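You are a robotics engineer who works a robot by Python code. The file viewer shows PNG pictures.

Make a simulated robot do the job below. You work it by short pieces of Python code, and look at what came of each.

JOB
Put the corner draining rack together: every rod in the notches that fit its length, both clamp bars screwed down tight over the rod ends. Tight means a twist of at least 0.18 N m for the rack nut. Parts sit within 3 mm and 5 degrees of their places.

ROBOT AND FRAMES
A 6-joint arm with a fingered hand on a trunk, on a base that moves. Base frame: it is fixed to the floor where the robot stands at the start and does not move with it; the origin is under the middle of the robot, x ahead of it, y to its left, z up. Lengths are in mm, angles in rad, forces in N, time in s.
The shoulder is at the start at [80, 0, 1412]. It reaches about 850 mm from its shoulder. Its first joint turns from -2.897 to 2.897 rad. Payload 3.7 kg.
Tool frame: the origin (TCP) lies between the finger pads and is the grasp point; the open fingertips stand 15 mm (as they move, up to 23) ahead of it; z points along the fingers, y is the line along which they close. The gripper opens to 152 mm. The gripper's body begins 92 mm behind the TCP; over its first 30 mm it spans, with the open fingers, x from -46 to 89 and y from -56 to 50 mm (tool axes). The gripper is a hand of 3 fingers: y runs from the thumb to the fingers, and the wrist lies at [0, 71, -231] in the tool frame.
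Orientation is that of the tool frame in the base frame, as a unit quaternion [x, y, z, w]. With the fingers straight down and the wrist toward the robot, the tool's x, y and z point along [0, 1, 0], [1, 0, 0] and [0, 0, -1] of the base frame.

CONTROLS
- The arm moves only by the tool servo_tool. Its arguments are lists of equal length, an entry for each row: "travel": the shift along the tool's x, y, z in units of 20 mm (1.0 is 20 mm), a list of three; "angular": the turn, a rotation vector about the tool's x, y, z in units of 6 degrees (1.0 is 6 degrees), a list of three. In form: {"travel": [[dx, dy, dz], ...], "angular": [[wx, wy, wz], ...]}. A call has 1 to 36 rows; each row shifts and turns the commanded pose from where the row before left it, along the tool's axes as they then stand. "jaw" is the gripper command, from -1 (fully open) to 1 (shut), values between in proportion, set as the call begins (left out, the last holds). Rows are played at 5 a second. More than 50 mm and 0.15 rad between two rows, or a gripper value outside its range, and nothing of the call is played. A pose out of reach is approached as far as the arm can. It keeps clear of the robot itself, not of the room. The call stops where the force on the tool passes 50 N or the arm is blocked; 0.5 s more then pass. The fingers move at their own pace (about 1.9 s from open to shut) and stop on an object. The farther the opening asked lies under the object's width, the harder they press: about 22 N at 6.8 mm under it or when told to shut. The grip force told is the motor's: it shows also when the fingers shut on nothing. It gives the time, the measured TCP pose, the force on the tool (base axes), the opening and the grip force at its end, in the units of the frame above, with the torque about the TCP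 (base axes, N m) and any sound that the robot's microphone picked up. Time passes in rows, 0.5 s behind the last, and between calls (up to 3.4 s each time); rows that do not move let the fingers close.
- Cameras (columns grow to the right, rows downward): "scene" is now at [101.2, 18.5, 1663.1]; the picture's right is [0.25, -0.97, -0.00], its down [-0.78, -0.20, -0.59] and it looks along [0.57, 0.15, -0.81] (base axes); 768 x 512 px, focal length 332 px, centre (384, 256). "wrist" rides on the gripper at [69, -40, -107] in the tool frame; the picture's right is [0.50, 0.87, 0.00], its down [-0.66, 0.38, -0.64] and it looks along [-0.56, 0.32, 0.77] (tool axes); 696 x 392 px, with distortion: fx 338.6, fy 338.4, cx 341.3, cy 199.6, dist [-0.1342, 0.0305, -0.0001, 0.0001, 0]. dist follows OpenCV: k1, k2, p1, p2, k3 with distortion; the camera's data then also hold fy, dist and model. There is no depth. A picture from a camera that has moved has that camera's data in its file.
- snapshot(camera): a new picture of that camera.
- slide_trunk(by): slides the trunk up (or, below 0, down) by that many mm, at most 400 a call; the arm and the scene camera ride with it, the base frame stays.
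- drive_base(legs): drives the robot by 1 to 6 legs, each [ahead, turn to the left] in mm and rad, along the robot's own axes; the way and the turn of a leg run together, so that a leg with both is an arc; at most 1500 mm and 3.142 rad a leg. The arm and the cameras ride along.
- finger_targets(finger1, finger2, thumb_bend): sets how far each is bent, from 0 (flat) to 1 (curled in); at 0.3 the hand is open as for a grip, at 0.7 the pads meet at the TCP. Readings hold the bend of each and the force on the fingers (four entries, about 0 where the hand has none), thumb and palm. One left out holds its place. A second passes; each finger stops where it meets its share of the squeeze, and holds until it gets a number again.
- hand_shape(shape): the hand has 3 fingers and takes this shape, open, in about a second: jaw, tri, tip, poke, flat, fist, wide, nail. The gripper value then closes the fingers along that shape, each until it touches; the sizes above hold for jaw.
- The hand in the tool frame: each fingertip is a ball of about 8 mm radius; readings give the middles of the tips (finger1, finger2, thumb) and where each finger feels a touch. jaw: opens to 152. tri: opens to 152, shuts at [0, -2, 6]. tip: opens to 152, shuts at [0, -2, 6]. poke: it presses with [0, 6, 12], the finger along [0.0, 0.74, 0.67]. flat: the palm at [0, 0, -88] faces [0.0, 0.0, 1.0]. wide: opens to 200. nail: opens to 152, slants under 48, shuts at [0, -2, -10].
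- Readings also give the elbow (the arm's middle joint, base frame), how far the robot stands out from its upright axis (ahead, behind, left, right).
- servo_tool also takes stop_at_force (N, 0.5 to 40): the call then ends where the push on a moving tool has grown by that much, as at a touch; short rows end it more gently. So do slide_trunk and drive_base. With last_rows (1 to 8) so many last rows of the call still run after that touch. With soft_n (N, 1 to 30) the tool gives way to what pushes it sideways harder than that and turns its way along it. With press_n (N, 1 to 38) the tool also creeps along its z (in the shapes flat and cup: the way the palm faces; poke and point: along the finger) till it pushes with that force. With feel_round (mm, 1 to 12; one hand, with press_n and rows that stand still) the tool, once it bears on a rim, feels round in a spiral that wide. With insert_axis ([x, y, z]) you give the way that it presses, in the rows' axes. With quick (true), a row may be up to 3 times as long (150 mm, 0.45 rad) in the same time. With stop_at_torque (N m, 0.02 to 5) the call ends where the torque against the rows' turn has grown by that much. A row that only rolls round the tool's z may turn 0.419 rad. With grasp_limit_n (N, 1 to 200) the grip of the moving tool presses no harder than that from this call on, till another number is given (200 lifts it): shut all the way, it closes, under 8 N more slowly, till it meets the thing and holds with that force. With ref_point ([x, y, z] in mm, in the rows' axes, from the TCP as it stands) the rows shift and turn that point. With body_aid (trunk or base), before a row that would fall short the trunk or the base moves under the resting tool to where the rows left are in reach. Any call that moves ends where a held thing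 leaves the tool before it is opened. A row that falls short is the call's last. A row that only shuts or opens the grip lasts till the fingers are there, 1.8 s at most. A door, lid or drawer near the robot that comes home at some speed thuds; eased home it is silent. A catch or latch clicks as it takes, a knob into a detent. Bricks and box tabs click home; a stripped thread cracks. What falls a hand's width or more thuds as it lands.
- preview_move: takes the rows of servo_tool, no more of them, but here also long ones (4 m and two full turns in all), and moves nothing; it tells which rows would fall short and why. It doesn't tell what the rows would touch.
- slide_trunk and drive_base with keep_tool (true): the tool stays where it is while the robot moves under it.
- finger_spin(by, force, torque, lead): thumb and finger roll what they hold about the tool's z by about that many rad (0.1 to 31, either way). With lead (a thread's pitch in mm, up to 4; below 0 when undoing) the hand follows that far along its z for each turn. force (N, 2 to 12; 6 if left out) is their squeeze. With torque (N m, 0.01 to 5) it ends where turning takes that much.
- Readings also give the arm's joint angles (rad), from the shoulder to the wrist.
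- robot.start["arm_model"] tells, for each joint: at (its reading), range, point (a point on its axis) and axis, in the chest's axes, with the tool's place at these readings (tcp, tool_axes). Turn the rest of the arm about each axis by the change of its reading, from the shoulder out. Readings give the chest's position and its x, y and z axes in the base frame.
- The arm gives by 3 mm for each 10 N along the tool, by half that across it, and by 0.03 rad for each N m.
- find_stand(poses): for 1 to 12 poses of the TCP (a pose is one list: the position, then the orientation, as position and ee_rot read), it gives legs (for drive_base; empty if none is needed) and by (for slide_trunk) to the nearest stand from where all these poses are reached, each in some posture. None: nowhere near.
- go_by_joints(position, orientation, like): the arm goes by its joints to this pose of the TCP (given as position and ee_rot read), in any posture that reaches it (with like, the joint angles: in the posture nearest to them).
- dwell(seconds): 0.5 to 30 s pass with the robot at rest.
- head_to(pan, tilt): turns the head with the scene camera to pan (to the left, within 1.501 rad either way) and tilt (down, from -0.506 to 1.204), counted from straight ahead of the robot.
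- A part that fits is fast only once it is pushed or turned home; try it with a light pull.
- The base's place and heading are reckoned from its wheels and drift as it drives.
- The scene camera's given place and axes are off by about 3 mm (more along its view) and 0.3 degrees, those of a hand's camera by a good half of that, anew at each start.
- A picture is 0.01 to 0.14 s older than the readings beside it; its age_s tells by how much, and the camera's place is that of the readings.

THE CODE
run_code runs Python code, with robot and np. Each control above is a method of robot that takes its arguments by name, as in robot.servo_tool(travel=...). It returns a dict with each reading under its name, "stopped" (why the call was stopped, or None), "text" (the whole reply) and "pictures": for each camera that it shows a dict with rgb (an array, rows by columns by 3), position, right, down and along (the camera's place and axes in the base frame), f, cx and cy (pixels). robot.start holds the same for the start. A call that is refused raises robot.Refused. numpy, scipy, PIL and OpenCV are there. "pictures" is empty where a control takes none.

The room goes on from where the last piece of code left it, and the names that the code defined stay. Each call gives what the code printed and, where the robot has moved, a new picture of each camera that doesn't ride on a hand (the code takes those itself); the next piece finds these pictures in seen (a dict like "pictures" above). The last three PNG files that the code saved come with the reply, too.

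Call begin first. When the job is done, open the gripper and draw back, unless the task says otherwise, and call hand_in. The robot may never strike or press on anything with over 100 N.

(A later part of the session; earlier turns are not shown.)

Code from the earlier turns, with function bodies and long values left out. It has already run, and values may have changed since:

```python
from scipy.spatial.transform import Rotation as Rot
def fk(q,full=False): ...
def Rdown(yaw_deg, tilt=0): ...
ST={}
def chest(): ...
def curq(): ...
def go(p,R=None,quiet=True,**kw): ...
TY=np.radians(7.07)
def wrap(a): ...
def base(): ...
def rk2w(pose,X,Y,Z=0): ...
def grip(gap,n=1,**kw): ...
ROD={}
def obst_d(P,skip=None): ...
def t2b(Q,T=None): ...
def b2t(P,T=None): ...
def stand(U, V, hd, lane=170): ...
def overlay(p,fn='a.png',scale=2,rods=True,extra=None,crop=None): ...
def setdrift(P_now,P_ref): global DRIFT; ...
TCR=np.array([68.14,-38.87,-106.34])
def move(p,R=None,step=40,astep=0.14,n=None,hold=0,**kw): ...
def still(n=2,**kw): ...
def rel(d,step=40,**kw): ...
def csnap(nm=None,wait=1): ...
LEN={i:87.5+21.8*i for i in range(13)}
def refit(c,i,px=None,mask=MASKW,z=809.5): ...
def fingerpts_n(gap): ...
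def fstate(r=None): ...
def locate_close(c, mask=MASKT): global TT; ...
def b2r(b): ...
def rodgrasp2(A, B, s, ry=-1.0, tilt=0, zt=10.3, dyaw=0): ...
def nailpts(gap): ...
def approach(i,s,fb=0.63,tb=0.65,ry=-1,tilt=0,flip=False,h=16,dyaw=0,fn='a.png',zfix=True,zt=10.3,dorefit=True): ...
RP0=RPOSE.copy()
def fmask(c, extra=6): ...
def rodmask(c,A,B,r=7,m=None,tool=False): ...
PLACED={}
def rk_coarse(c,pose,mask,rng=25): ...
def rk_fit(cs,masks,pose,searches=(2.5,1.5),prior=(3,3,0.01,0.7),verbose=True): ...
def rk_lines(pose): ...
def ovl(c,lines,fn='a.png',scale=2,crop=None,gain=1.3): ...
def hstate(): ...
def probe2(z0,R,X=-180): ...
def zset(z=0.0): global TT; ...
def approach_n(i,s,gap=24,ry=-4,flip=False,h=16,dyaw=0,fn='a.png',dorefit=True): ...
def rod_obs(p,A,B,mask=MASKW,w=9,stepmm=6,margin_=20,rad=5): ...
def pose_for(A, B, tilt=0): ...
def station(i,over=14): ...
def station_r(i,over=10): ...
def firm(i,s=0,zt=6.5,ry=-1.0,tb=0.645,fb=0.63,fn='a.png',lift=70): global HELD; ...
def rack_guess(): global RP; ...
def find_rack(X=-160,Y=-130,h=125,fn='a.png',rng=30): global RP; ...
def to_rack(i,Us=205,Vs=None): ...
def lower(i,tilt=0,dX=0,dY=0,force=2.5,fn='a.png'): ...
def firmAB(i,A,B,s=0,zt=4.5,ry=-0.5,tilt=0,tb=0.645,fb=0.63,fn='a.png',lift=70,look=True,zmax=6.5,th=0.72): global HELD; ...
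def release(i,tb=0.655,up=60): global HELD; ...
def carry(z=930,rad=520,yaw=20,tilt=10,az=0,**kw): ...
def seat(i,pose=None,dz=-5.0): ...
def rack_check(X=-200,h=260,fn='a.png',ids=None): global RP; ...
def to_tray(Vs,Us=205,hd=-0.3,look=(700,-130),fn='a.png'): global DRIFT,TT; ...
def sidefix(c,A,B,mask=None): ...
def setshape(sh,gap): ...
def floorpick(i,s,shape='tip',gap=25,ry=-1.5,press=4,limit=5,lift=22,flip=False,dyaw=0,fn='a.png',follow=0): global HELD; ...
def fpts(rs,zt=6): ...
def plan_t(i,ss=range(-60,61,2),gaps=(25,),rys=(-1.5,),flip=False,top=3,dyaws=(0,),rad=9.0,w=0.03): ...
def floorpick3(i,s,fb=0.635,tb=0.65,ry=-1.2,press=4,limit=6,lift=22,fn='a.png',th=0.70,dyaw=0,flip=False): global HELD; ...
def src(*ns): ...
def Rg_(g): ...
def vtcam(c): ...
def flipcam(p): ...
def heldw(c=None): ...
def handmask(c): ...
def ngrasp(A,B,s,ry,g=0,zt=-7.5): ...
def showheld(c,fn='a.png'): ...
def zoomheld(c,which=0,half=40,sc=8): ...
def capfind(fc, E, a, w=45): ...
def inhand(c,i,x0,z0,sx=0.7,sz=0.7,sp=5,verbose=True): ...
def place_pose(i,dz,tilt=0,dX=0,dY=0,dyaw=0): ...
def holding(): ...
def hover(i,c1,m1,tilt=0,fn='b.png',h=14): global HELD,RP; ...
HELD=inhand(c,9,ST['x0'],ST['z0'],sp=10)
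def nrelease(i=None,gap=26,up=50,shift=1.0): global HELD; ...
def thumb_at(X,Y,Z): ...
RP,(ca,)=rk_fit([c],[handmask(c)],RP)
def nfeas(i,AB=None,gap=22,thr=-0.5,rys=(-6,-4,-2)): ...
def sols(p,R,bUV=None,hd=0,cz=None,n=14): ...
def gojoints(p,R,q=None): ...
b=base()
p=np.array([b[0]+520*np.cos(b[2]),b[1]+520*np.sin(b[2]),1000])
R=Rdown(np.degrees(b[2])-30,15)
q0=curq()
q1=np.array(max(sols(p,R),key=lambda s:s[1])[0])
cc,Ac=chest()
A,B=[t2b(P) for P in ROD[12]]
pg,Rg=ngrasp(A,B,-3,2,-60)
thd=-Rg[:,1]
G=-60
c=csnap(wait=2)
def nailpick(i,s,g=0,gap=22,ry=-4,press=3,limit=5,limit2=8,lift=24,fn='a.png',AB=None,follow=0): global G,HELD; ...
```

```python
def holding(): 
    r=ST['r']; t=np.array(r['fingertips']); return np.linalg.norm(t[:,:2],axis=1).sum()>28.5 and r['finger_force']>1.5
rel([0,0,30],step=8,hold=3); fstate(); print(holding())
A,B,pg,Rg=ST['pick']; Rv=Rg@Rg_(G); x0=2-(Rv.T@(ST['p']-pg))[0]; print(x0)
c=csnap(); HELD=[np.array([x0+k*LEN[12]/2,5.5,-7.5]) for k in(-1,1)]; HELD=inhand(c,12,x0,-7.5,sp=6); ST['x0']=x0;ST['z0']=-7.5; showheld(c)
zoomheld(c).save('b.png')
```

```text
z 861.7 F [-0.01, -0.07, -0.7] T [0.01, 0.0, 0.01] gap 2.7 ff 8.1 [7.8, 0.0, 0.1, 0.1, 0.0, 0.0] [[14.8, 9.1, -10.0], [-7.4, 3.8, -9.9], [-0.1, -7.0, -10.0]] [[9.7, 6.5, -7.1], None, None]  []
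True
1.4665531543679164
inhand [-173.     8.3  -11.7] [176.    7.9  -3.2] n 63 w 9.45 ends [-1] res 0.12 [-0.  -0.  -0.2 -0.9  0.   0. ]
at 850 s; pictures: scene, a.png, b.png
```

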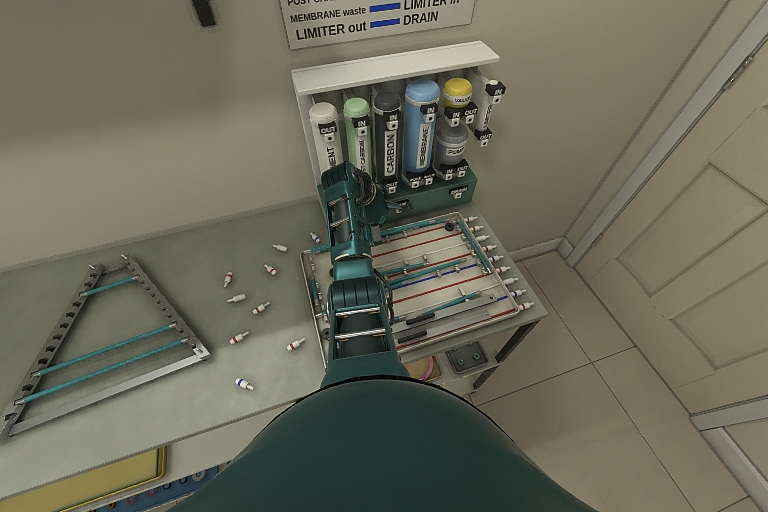

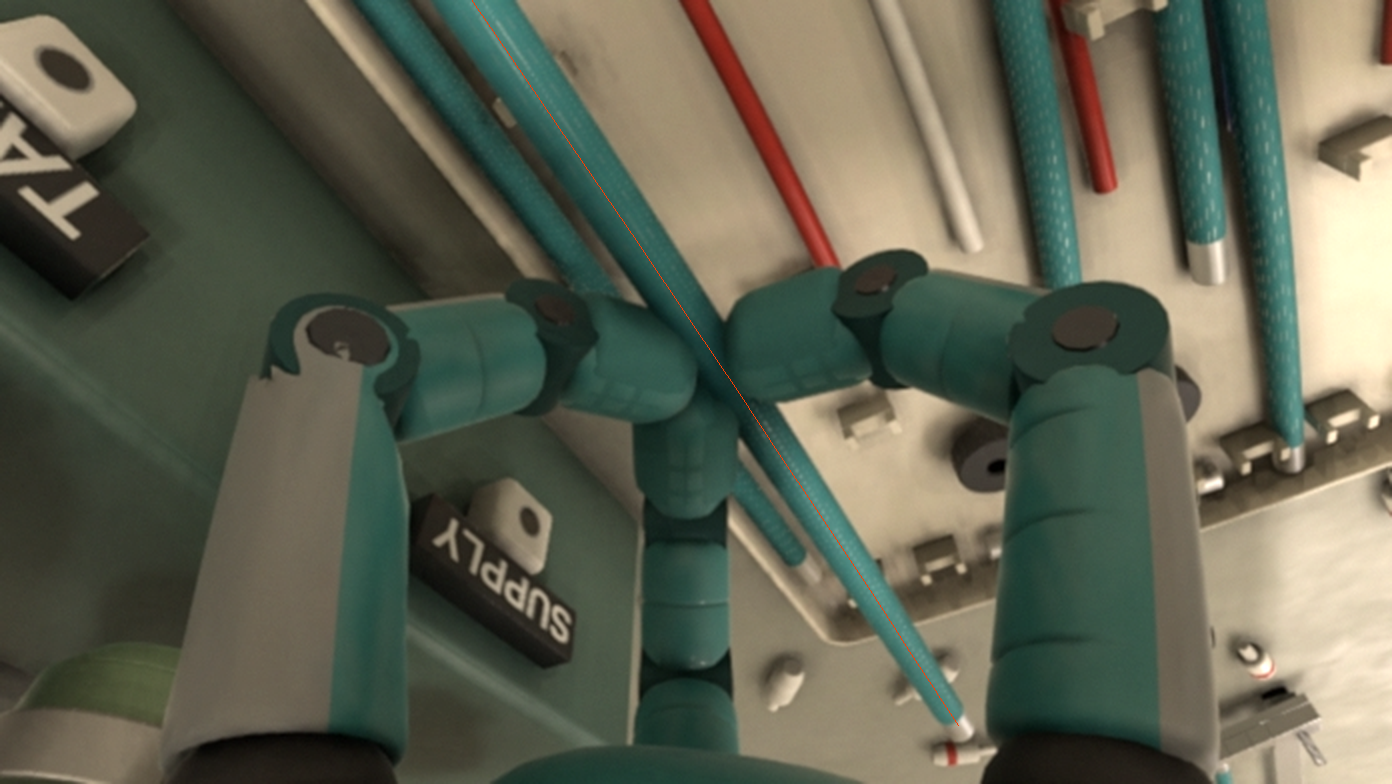

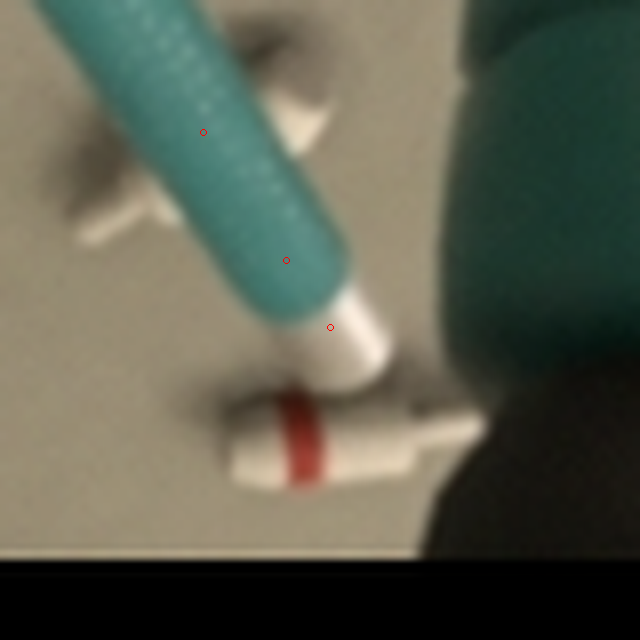

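```python
def carryv(z=920,rad=540,yaw=20,tilt=8,**kw):
    b=base(); a=b[2]
    return go([b[0]+rad*np.cos(a),b[1]+rad*np.sin(a),z],Rdown(np.degrees(a)+yaw,tilt)@Rg_(G).T,**kw)
def find_rack(X=-160,Y=-130,h=125,fn='a.png',rng=30):
    global RP
    p=rk2w(RP,X,Y,h); R=Rdown(np.degrees(RP[2]),10)@Rg_(G).T; go(p,R,step=30); c=csnap(wait=2); m=handmask(c)
    sc,RP=rk_coarse(c,RP,m,rng)
    RP,(ca,)=rk_fit([c],[m],RP,(3,2,1.5)); print('score',round(sc,1))
    setdrift(np.r_[RP[:2],0],np.r_[RP0[:2],0])
    if fn: ovl(ca,rk_lines(RP),fn)
    return c,m
def to_rack(i,Us=205,Vs=None,**kw):
    U=953-25*i; Vs=Vs or (590+0.22*(U-290)+10 if G==0 else 600)
    carryv(step=30); stand(Us,Vs,-0.15); fstate(); rack_guess()
    return find_rack(**kw)
ROD12=ROD.pop(12)
c1,m1=to_rack(12,Us=170,X=-200); fstate()
p,R=place_pose(12,0); print(sols(p,R))
```

```text
stand [166. 609.] -0.157
z 918.0 F [0.3, -0.9, -0.7] T [0.0, 0.02, -0.01] gap 2.5 ff 8.3 [6.4, 0.0, 0.0, 0.0, 0.0, 0.0] [[14.6, 8.0, -9.9], [-6.3, 3.4, -9.4], [-0.1, -7.0, -10.0]] [[8.9, 5.0, -7.1], None, None]  []
rack [783.615, 704.8271, 0.2461, 827.2786] d [0.414, 0.061, -0.004, 0.109] [13] res 0.07
score 3.2
z 954.2 F [0.44, 0.0, -0.93] T [-0.04, -0.02, -0.01] gap 2.5 ff 7.8 [6.6, 0.0, 0.0, 0.1, 0.0, 0.0] [[14.6, 8.0, -9.9], [-6.3, 3.4, -9.4], [-0.1, -7.0, -10.0]] [[8.1, 5.4, -6.3], None, None]  []
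[([-0.26, 0.24, 0.0, 1.78, -0.6, -1.6, -2.27], 0.41)]
at 869 s; pictures: scene, a.png
```

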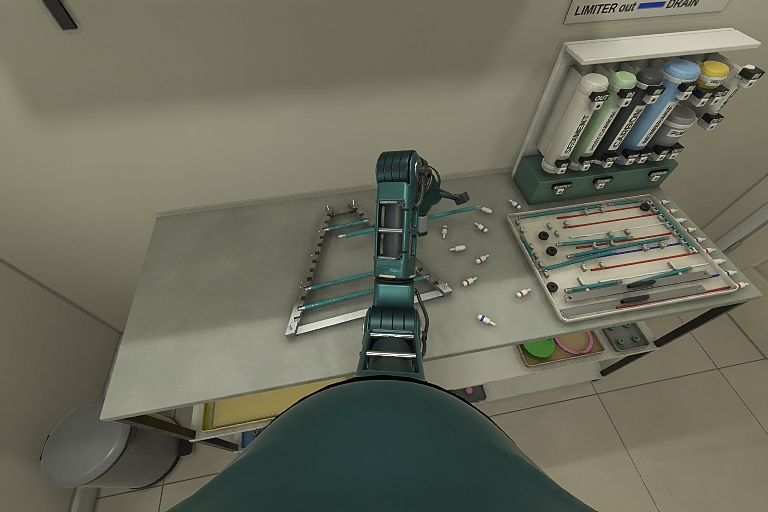

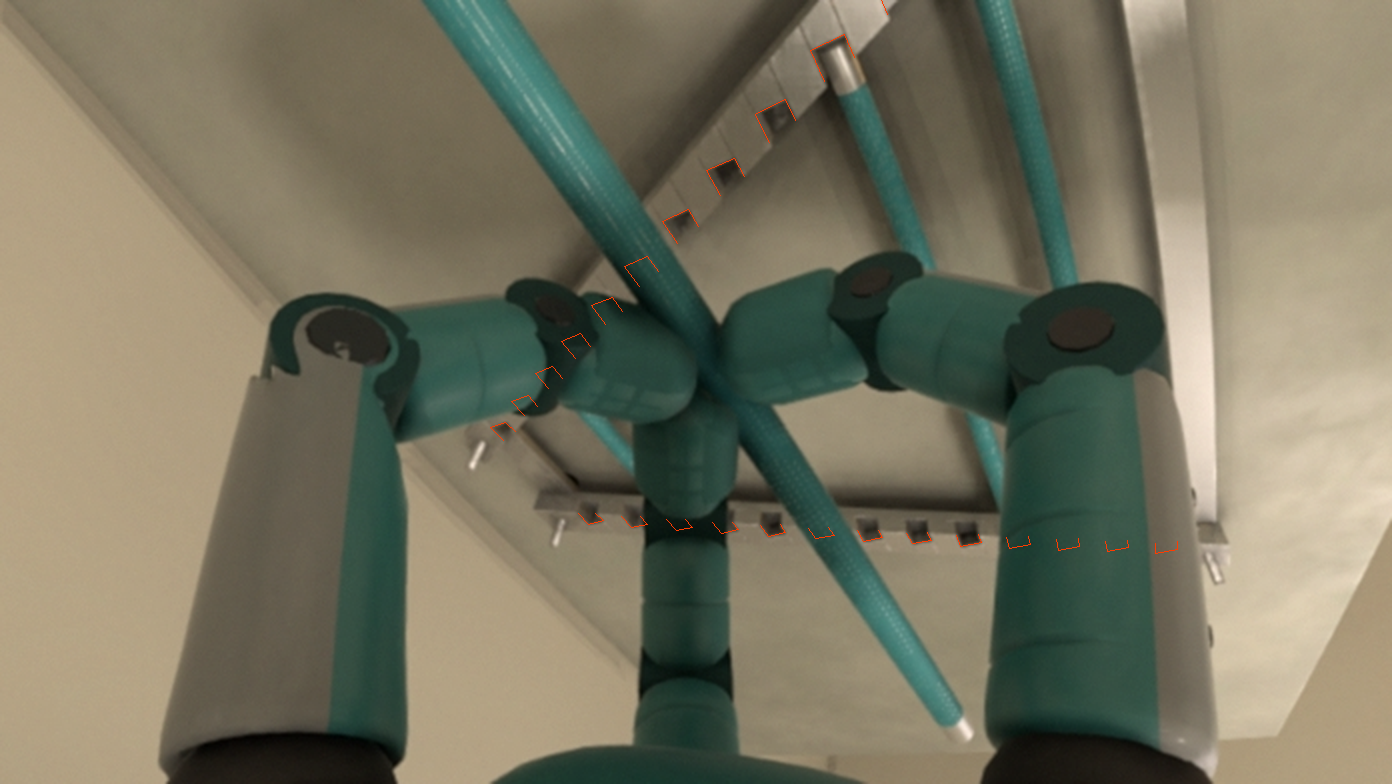

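```python
def rkview(X,Y,h,tilt=5):
    p=rk2w(RP,X,Y,h); R=Rdown(np.degrees(RP[2]),tilt)@Rg_(G).T; go(p,R,step=25); c=csnap(wait=2); return c,handmask(c)
def hover(i,cs,ms,tilt=0,fn='b.png',h=14):
    global RP,HELD
    HELD=inhand(cs[-1],i,ST['x0'],ST['z0'],sp=10)
    p,R=place_pose(i,45,tilt); go(p,R,step=25); c3=csnap(wait=2); fstate()
    assert holding()
    HELD=inhand(c3,i,ST['x0'],ST['z0'],sp=10); m3=handmask(c3)
    p,R=place_pose(i,h,tilt); go(p,R,step=8); c2=csnap(wait=2); fstate()
    HELD=inhand(c2,i,ST['x0'],ST['z0'],sp=10); m2=handmask(c2)
    RP,ca=rk_fit(cs+[c3,c2],ms+[m3,m2],RP); hstate()
    if fn: ovl(ca[-1],rk_lines(RP)+[[heldw(c2)[0]+(heldw(c2)[1]-heldw(c2)[0])*t for t in np.linspace(0,1,20)]],fn)
    return c2
c1b,m1b=rkview(-215,-165,95); RP,ca=rk_fit([c1,c1b],[m1,m1b],RP); ovl(ca[1],rk_lines(RP),'a.png')
c2=hover(12,[c1,c1b],[m1,m1b])
```

```text
rack [783.3933, 705.1308, 0.2463, 827.0115] d [-0.222, 0.304, 0.0, -0.267] [13, 15] res 0.12
inhand [-173.     8.   -12.5] [175.9   6.6  -2.5] n 61 w 9.41 ends [-1] res 0.17 [ 0.   0.  -0.2  0.3  0.1 -0. ]
z 866.0 F [-0.09, -0.05, -0.91] T [0.02, 0.0, 0.02] gap 2.5 ff 7.6 [6.6, 0.0, 0.0, 0.1, 0.0, 0.1] [[14.6, 8.0, -9.9], [-6.3, 3.4, -9.4], [-0.1, -7.0, -10.0]] [[9.0, 5.2, -7.4], None, None]  []
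inhand [-173.     8.2  -12.8] [175.9   6.4  -2.1] n 26 w 9.33 ends [-1] res 0.14 [ 0.  -0.  -0.2 -0.   0.1  0. ]
z 834.3 F [0.43, 0.03, -1.02] T [0.0, 0.0, 0.03] gap 2.5 ff 7.9 [6.8, 0.1, 0.0, 0.0, 0.1, 0.0] [[14.6, 8.0, -9.9], [-6.3, 3.4, -9.4], [-0.1, -7.0, -10.0]] [[8.9, 5.4, -7.1], None, None]  []
inhand [-173.     8.3  -12.8] [175.9   5.8  -2.1] n 55 w 9.76 ends [-1] res 0.4 [ 0.   0.  -0.2  0.1  0.1 -0. ]
rack [783.2767, 705.1511, 0.2467, 826.8704] d [-0.117, 0.02, 0.0, -0.141] [14, 16, 11, 9] res 0.14
[[-299.9, 174.2, 13.8], [-299.0, -174.9, 14.5]] F [0.43, 0.03, -1.02] T [0.0, 0.0, 0.03] ff 7.9   []
at 875 s; pictures: scene, a.png, b.png
```

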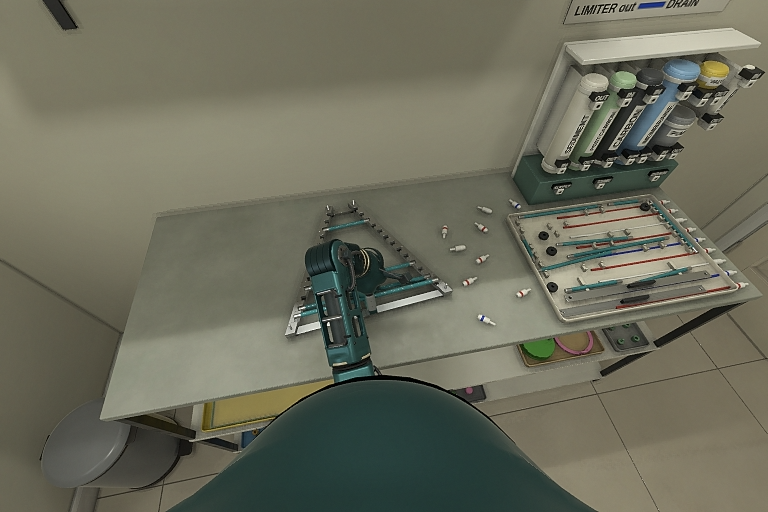

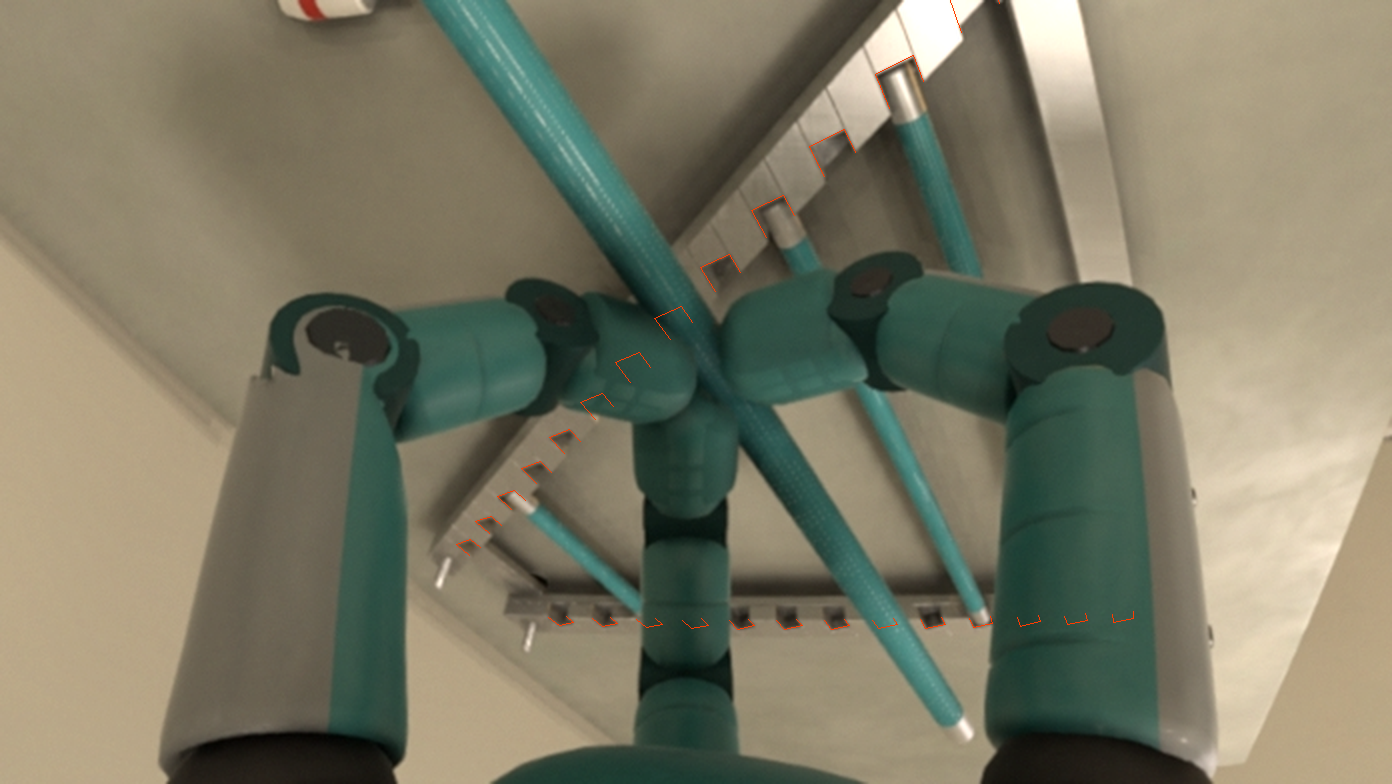

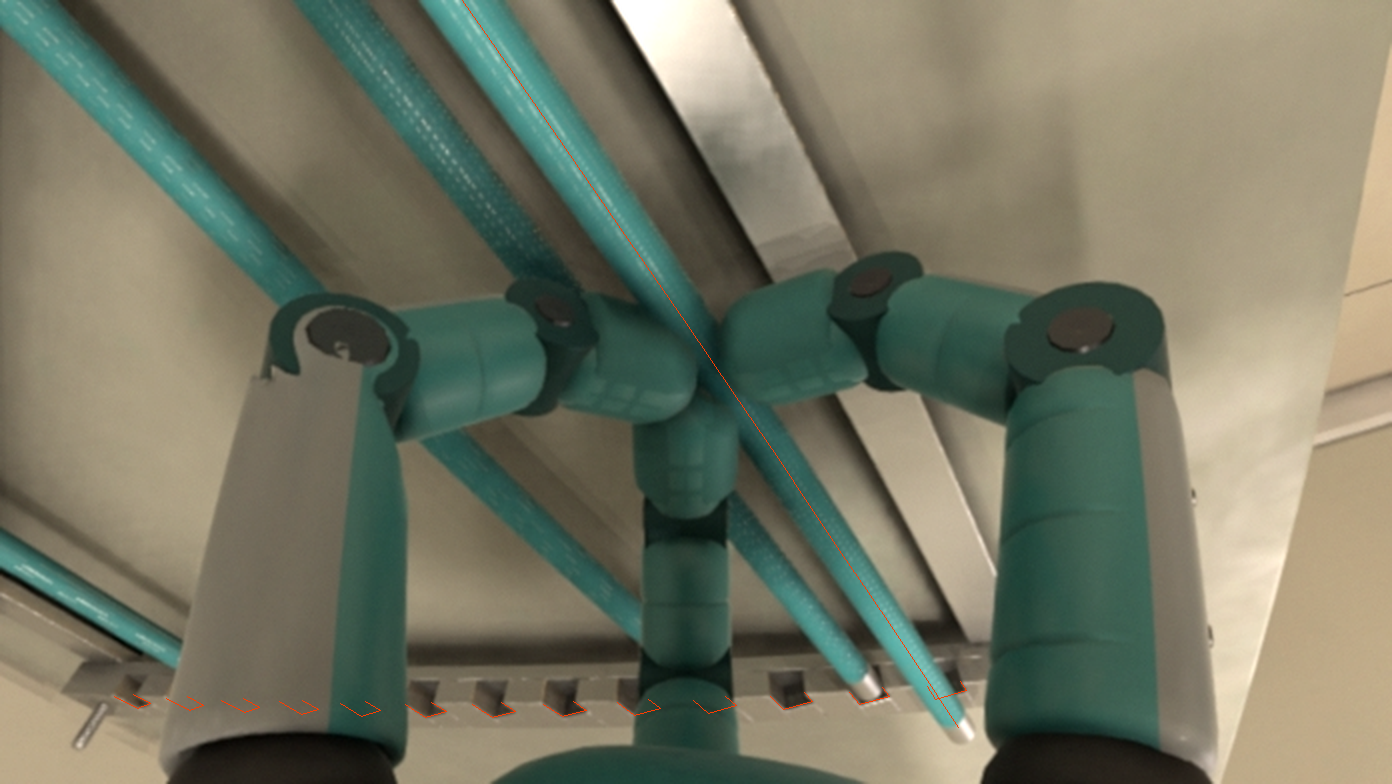

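```python
HELD=inhand(c1b,12,ST['x0'],ST['z0'],sp=10)
print(lower(12,force=1.8)); fstate()
```

```text
inhand [-173.     8.   -12.5] [175.9   6.6  -2.5] n 61 w 9.42 ends [-1] res 0.17 [ 0.   0.  -0.2 -0.1  0.1 -0. ]
[[-300.8, 174.0, 3.8], [-300.5, -175.1, 1.3]] F [-0.18, 0.11, 0.37] T [0.0, 0.03, -0.03] ff 7.6   []
2.672618143060106
z 822.8 F [-0.18, 0.11, 0.37] T [0.0, 0.03, -0.03] gap 2.5 ff 7.6 [7.3, 0.9, 0.0, 0.1, 0.1, 0.0] [[14.6, 8.0, -9.9], [-6.3, 3.4, -9.4], [-0.1, -7.0, -10.0]] [[10.3, 5.2, -6.2], [-28.6, 13.8, -5.8], None]  []
at 878 s; pictures: scene, a.png
```

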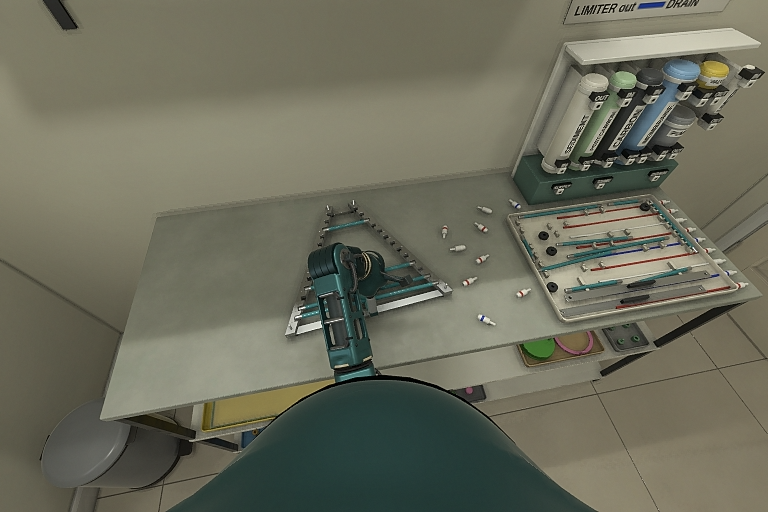

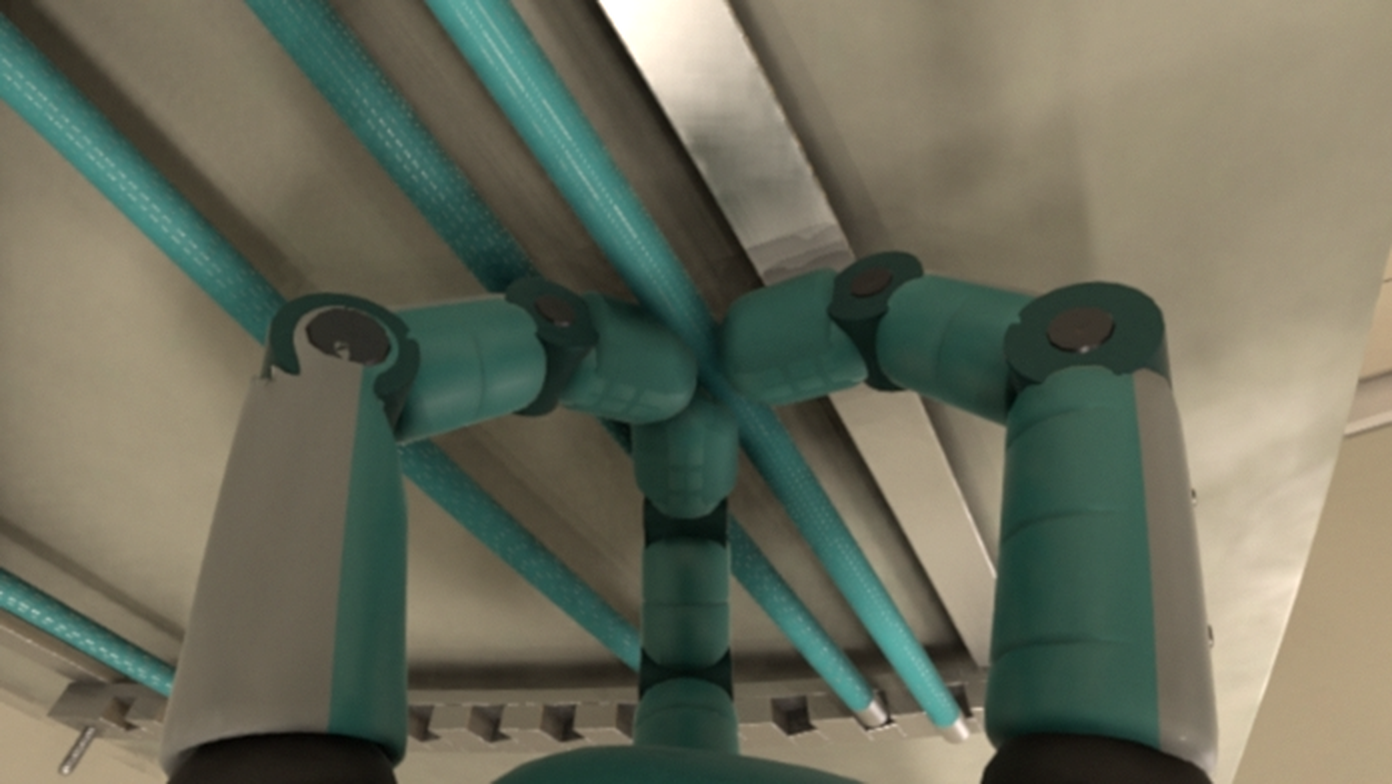

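```python
rel([0,0,3],step=1.5); p,R=place_pose(12,6,11); go(p,R,step=5,astep=0.05,hold=2)
c=csnap(); h=inhand(c,12,ST['x0'],ST['z0'],sp=10)
p,R=place_pose(12,-5,11); move(p,R,step=1.0,stop_at_force=1.8); still(3); hstate(); fstate()
c=csnap(wait=0); ovl(c,[],'a.png'); h=inhand(c,12,ST['x0'],ST['z0'],sp=10)
```

```text
inhand [-173.     7.8  -11.3] [176.    6.5  -3.6] n 57 w 9.65 ends [-1] res 0.28 [ 0.   0.  -0.1  0.1  0.1 -0. ]
[[-300.2, 174.6, -1.9], [-300.1, -174.5, -1.5]] F [-0.29, -0.29, 0.3] T [0.06, -0.04, 0.01] ff 7.9   []
z 819.9 F [-0.29, -0.29, 0.3] T [0.06, -0.04, 0.01] gap 2.5 ff 7.9 [7.8, 1.0, 0.0, 0.0, 0.0, 0.0] [[14.6, 8.0, -9.9], [-6.3, 3.4, -9.4], [-0.1, -7.0, -10.0]] [[8.6, 5.5, -7.9], [-27.7, 14.0, -5.7], None]  []
inhand [-173.1    7.   -10.4] [176.    7.3  -4.6] n 53 w 9.61 ends [-1] res 0.23 [ 0.   0.  -0.1  0.  -0.  -0. ]
at 884 s; pictures: scene, a.png
```

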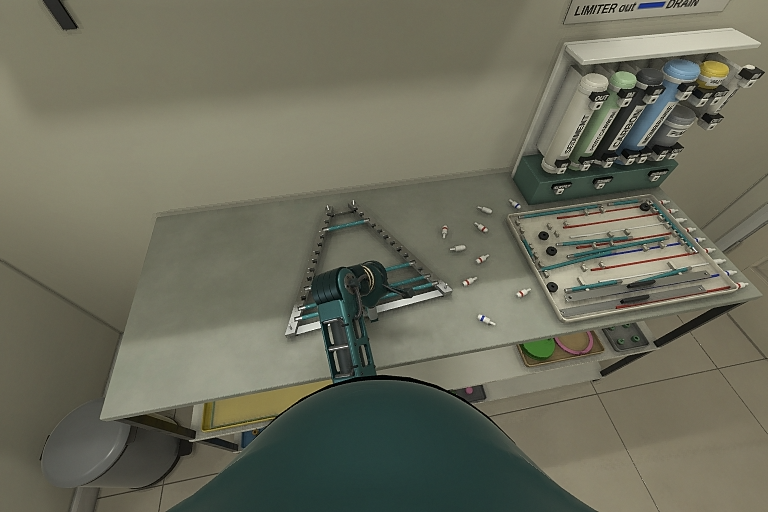

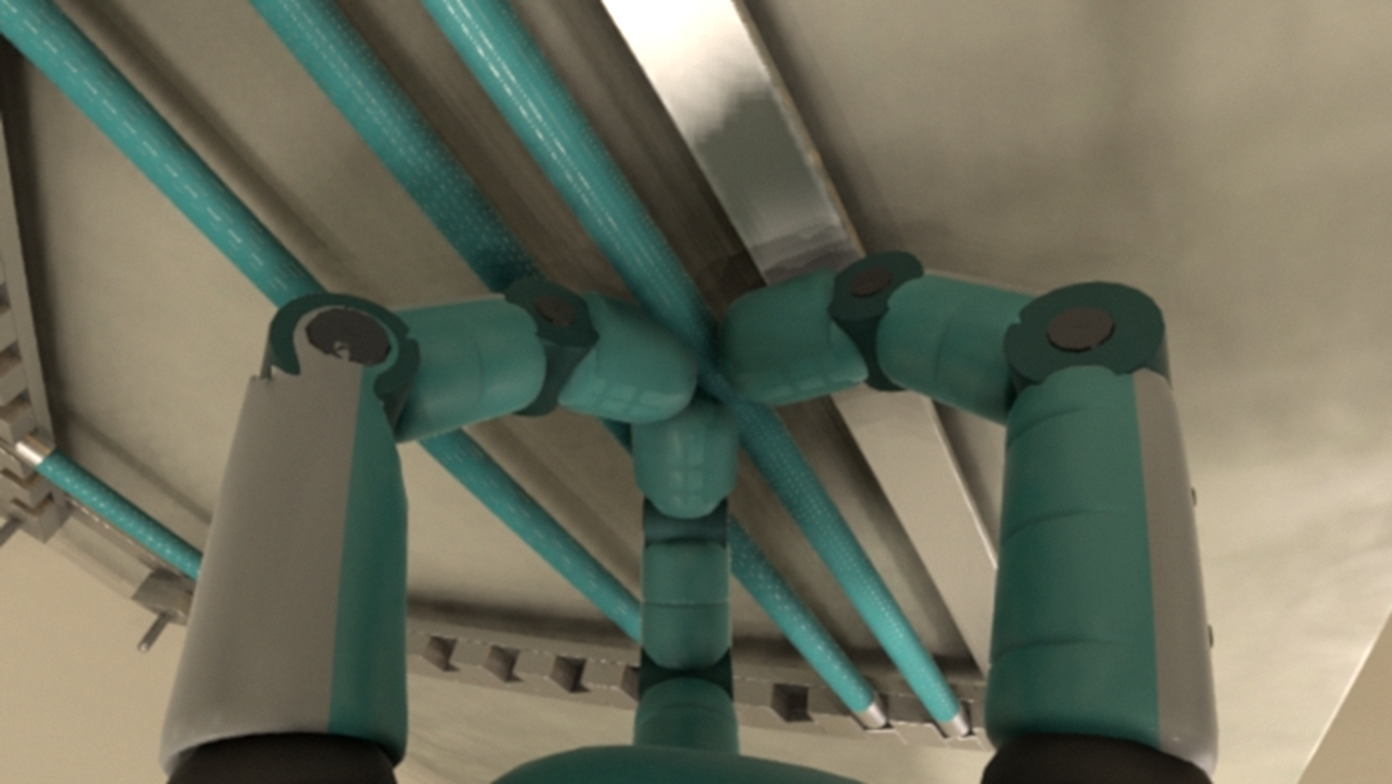

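```python
def nrelease(i=None,gap=25,up=50,shift=1.0,rise=0.8):
    global HELD
    if rise: rel([0,0,rise])
    still(5,grasp_limit_n=2); 
    sg=-1 if abs(G)%120==0 else 1
    y=(ST['R']@Rg_(G))[:,1]*[1,1,0]*sg   # toward the single finger
    grip(gap); rel(y*shift+[0,0,1.0],hold=2); fstate()
    ff=ST['r']['finger forces']
    if max(ff[0],ff[1],ff[4])>0.8:
        rel([0,0,1.5],hold=2); fstate(); ff=ST['r']['finger forces']
        if max(ff[0],ff[1],ff[4])>0.8: print('still touching'); return False
    rel([0,0,12],step=2); rel([0,0,up-12]); HELD=None
    if i is not None: PLACED[i]=True; ROD.pop(i,None)
    return True
if nrelease(12,up=70):
    c,m=rkview(-225,-165,95); RP,ca=rk_fit([c],[m],RP); ovl(ca[0],[],'a.png')
    c,m=rkview(-225,60,80); ovl(c,[],'b.png')
```

```text
z 822.2 F [-2.56, -1.1, 1.59] T [0.05, 0.01, 0.05] gap 25.5 ff 0.0 [0.0, 3.4, 0.0, 0.0, 0.1, 0.1] [[17.8, 10.5, -9.5], [-18.1, 9.1, -9.9], [0.5, -21.4, -9.8]] [None, [-23.1, 7.8, -2.7], None]  []
z 823.8 F [-0.24, -0.2, 1.19] T [0.01, -0.01, 0.01] gap 25.5 ff 0.0 [0.0, 0.8, 0.0, 0.0, 0.0, 0.0] [[17.8, 10.5, -9.5], [-18.2, 10.8, -10.4], [0.5, -21.4, -9.8]] [None, [-23.6, 8.3, -2.0], None]  []
rack [783.3373, 704.5978, 0.2447, 827.4447] d [0.061, -0.553, -0.002, 0.574] [33] res 0.17
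at 897 s; pictures: scene, a.png, b.png
```

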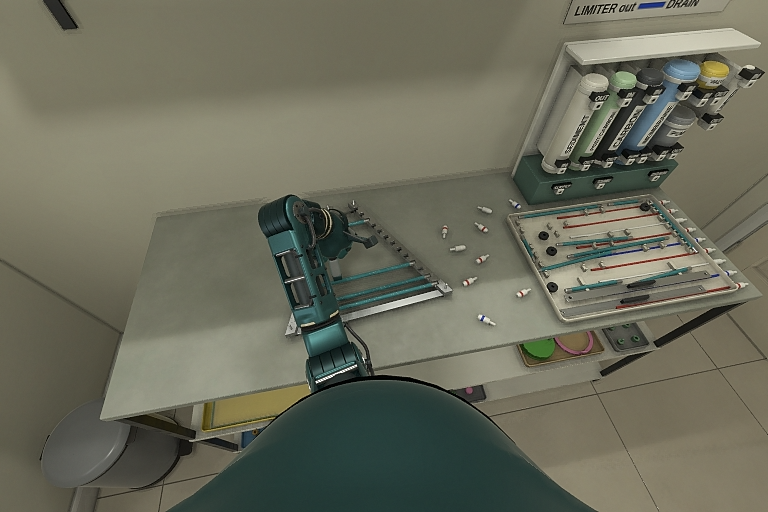

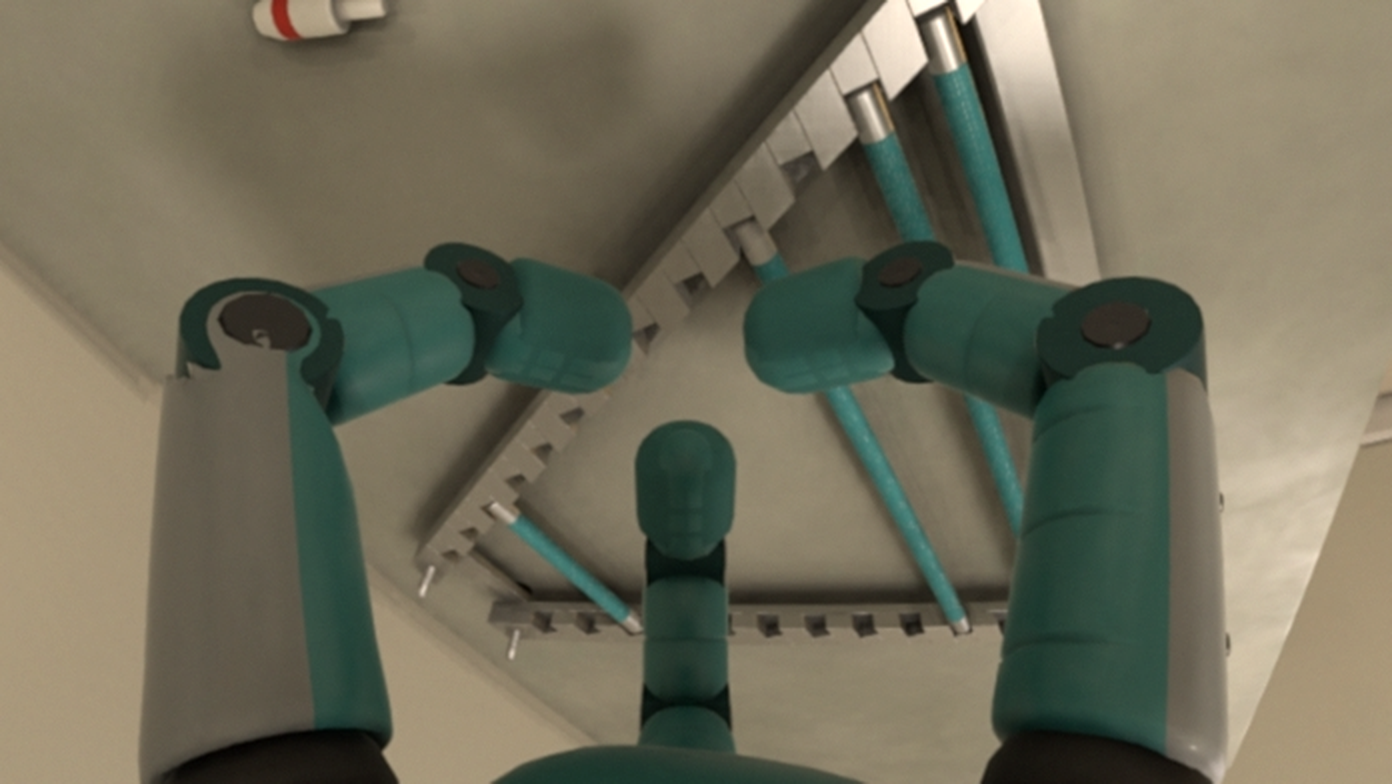

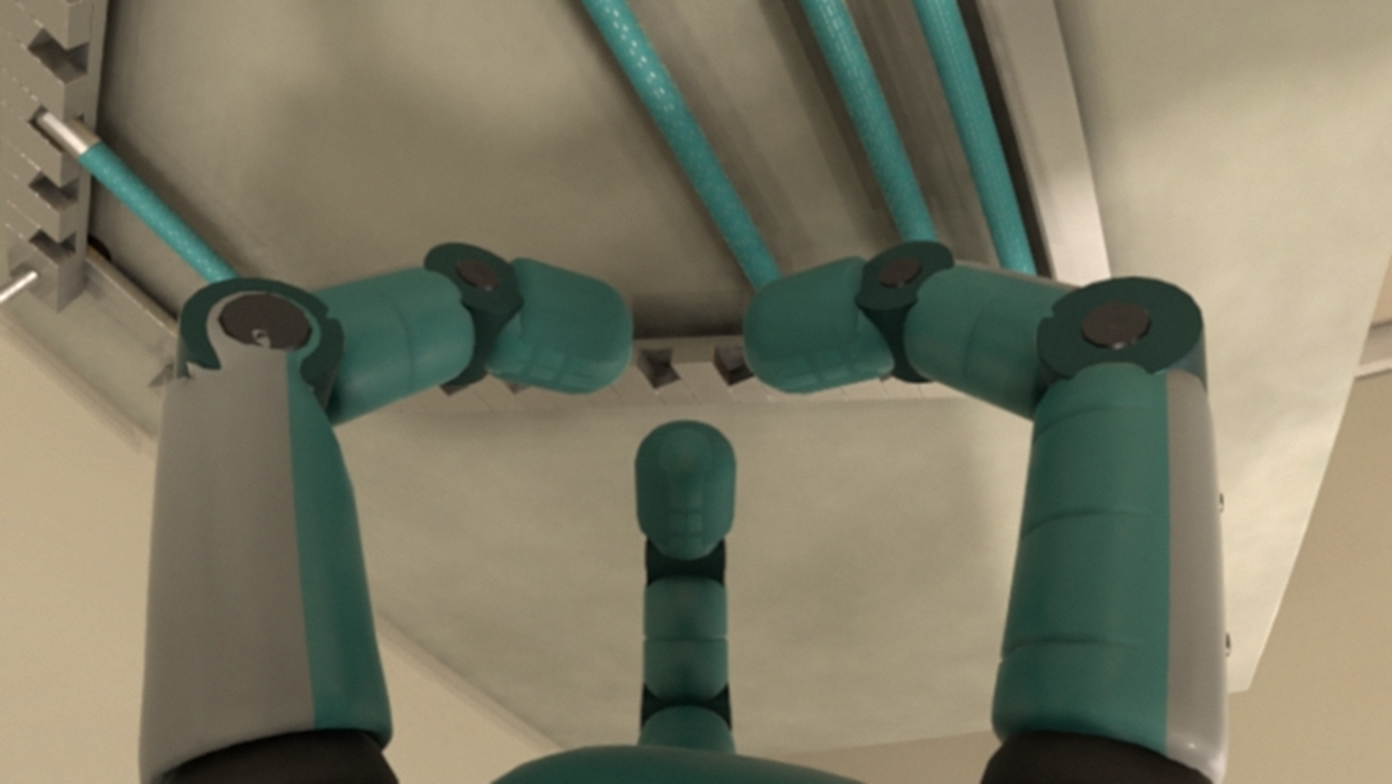

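```python
c,m=rkview(-240,150,85); ovl(c,[],'b.png')
def swap(side):
    # side +1: thumb left of the arm, -1: right
    global G
    if np.sign(curq()[6])==side: return
    b=base(); p=np.array([b[0]+520*np.cos(b[2]),b[1]+520*np.sin(b[2]),1000])
    go(p,Rdown(np.degrees(b[2])-30*side,15)); gojoints(p,Rdown(np.degrees(b[2])+30*side,15))
swap(1); G=0
c=to_tray(90)
for i in (6,7,10,8): refit(c,i)
```

```text
joints None [0.176, 0.431, 0.0, 2.19, 0.572, -1.759, 2.81] [ 1.2 -0.  -0.6]
stand [207.  91.] -0.282
tray 19 / 22 [-8.47325e+01 -2.65700e-01  2.98000e-02 -7.18700e-01] res px 0.18
tray 20 / 20 [-8.45967e+01 -4.05400e-01  2.94000e-02 -9.74600e-01] res px 0.14
base [193. 101.]
rod 6 [748.1  22.6 809.5] [ 733.1 -195.2  809.5] moved [0.  0.4 0. ] [0.1 0.4 0. ] L 218.3 30 1 1 9.4
rod 7 [677.5 117.  809.5] [ 699.4 -122.1  809.5] moved [-0.   0.2 -0. ] [-0.1  0.2 -0. ] L 239.9 27 0 1 9.6
rod 10 [704.9  12.5 809.5] [ 713.8 -293.6  809.5] moved [ 0.   0.4 -0. ] [-0.1  0.1 -0. ] L 306.2 41 1 1 9.4
rod 8 not found
at 925 s; pictures: scene, b.png, a.png
```

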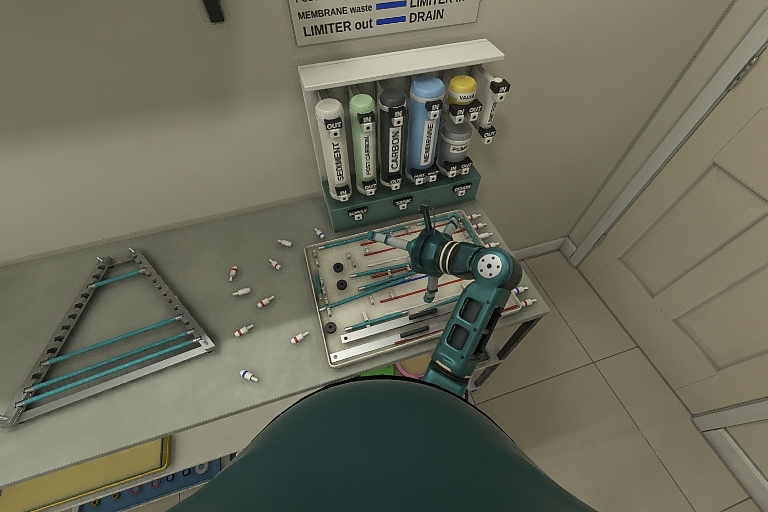

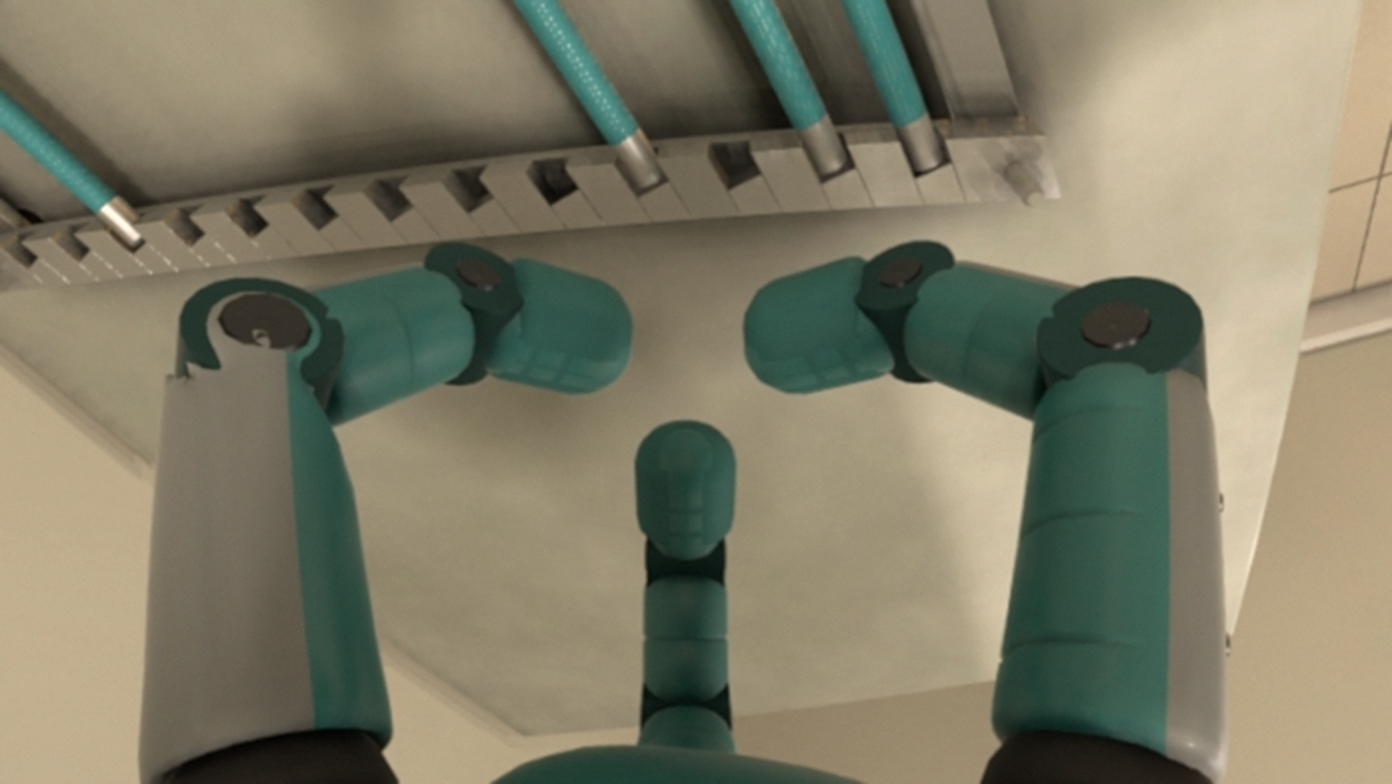

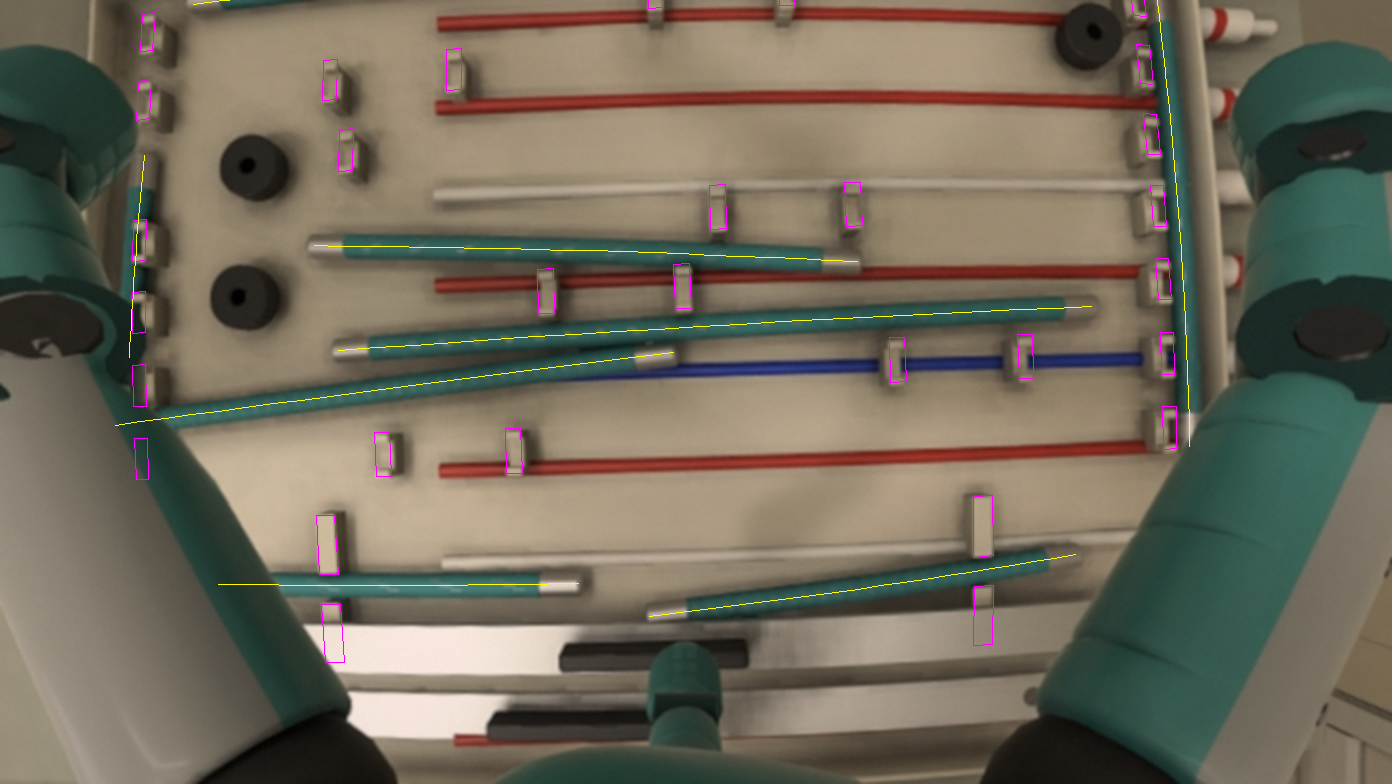

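```python
def nclear(A,B,s,ry,gap,i,flip=False):
    p,R=rodgrasp2(B,A,-s,ry,zt=-6.5) if flip else rodgrasp2(A,B,s,ry,zt=-6.5)
    return min(obst_d(p+nailpts(gap)@R.T,i).min(),obst_d(p+nailpts(10)@R.T,i).min())-7.5
def laysearch(i,sh,flip_h=False,flip_c=False,Us=range(620,824,3),Vs=range(-270,60,5),yaws=(-12,-6,0,6,12),top=6,near=None):
    L=LEN[i]; out=[]; tt=np.linspace(0,1,int(L/4))[:,None]
    for yw in yaws:
        a=np.array([np.sin(np.radians(yw)),-np.cos(np.radians(yw)),0])
        for U in Us:
            for V in Vs:
                C=np.array([U,V,809.0]); A,B=C-a*L/2,C+a*L/2
                if A[1]>115 or B[1]<-341: continue
                c0=obst_d(A+(B-A)*tt,i).min()-5
                if c0<1.5: continue
                c2=nclear(A,B,0,-4,22,i,flip_c)
                if c2<1.5: continue
                c1=nclear(A,B,sh,-5,25,i,flip_h) if sh is not None else 9
                out.append((round(float(min(c0+1,c1+1,c2)),1),U,V,yw,round(float(c0),1),round(float(c1),1),round(float(c2),1)))
    out.sort(reverse=True); return out[:top]
import time; t=time.time()
for o in laysearch(6,-66,top=10): print(o)
print(time.time()-t)
```

```text
(9.0, 800, -145, 6, 10.7, 8.2, 9.0)
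(8.5, 803, -145, 6, 7.7, 9.4, 8.5)
(8.2, 791, -200, -12, 7.6, 7.3, 8.2)
(7.6, 803, -150, 6, 8.3, 6.6, 8.5)
(6.7, 806, -145, 12, 15.3, 8.1, 6.7)
(6.7, 806, -150, 12, 16.4, 6.3, 6.7)
(6.7, 803, -145, 12, 18.3, 6.5, 6.7)
(6.6, 788, -135, 0, 12.0, 18.1, 6.6)
(6.6, 788, -200, -12, 6.4, 9.7, 6.6)
(6.5, 773, -80, 6, 5.5, 5.6, 7.9)
9.022806644439697
at 925 s; pictures: none, as the robot has not moved
```

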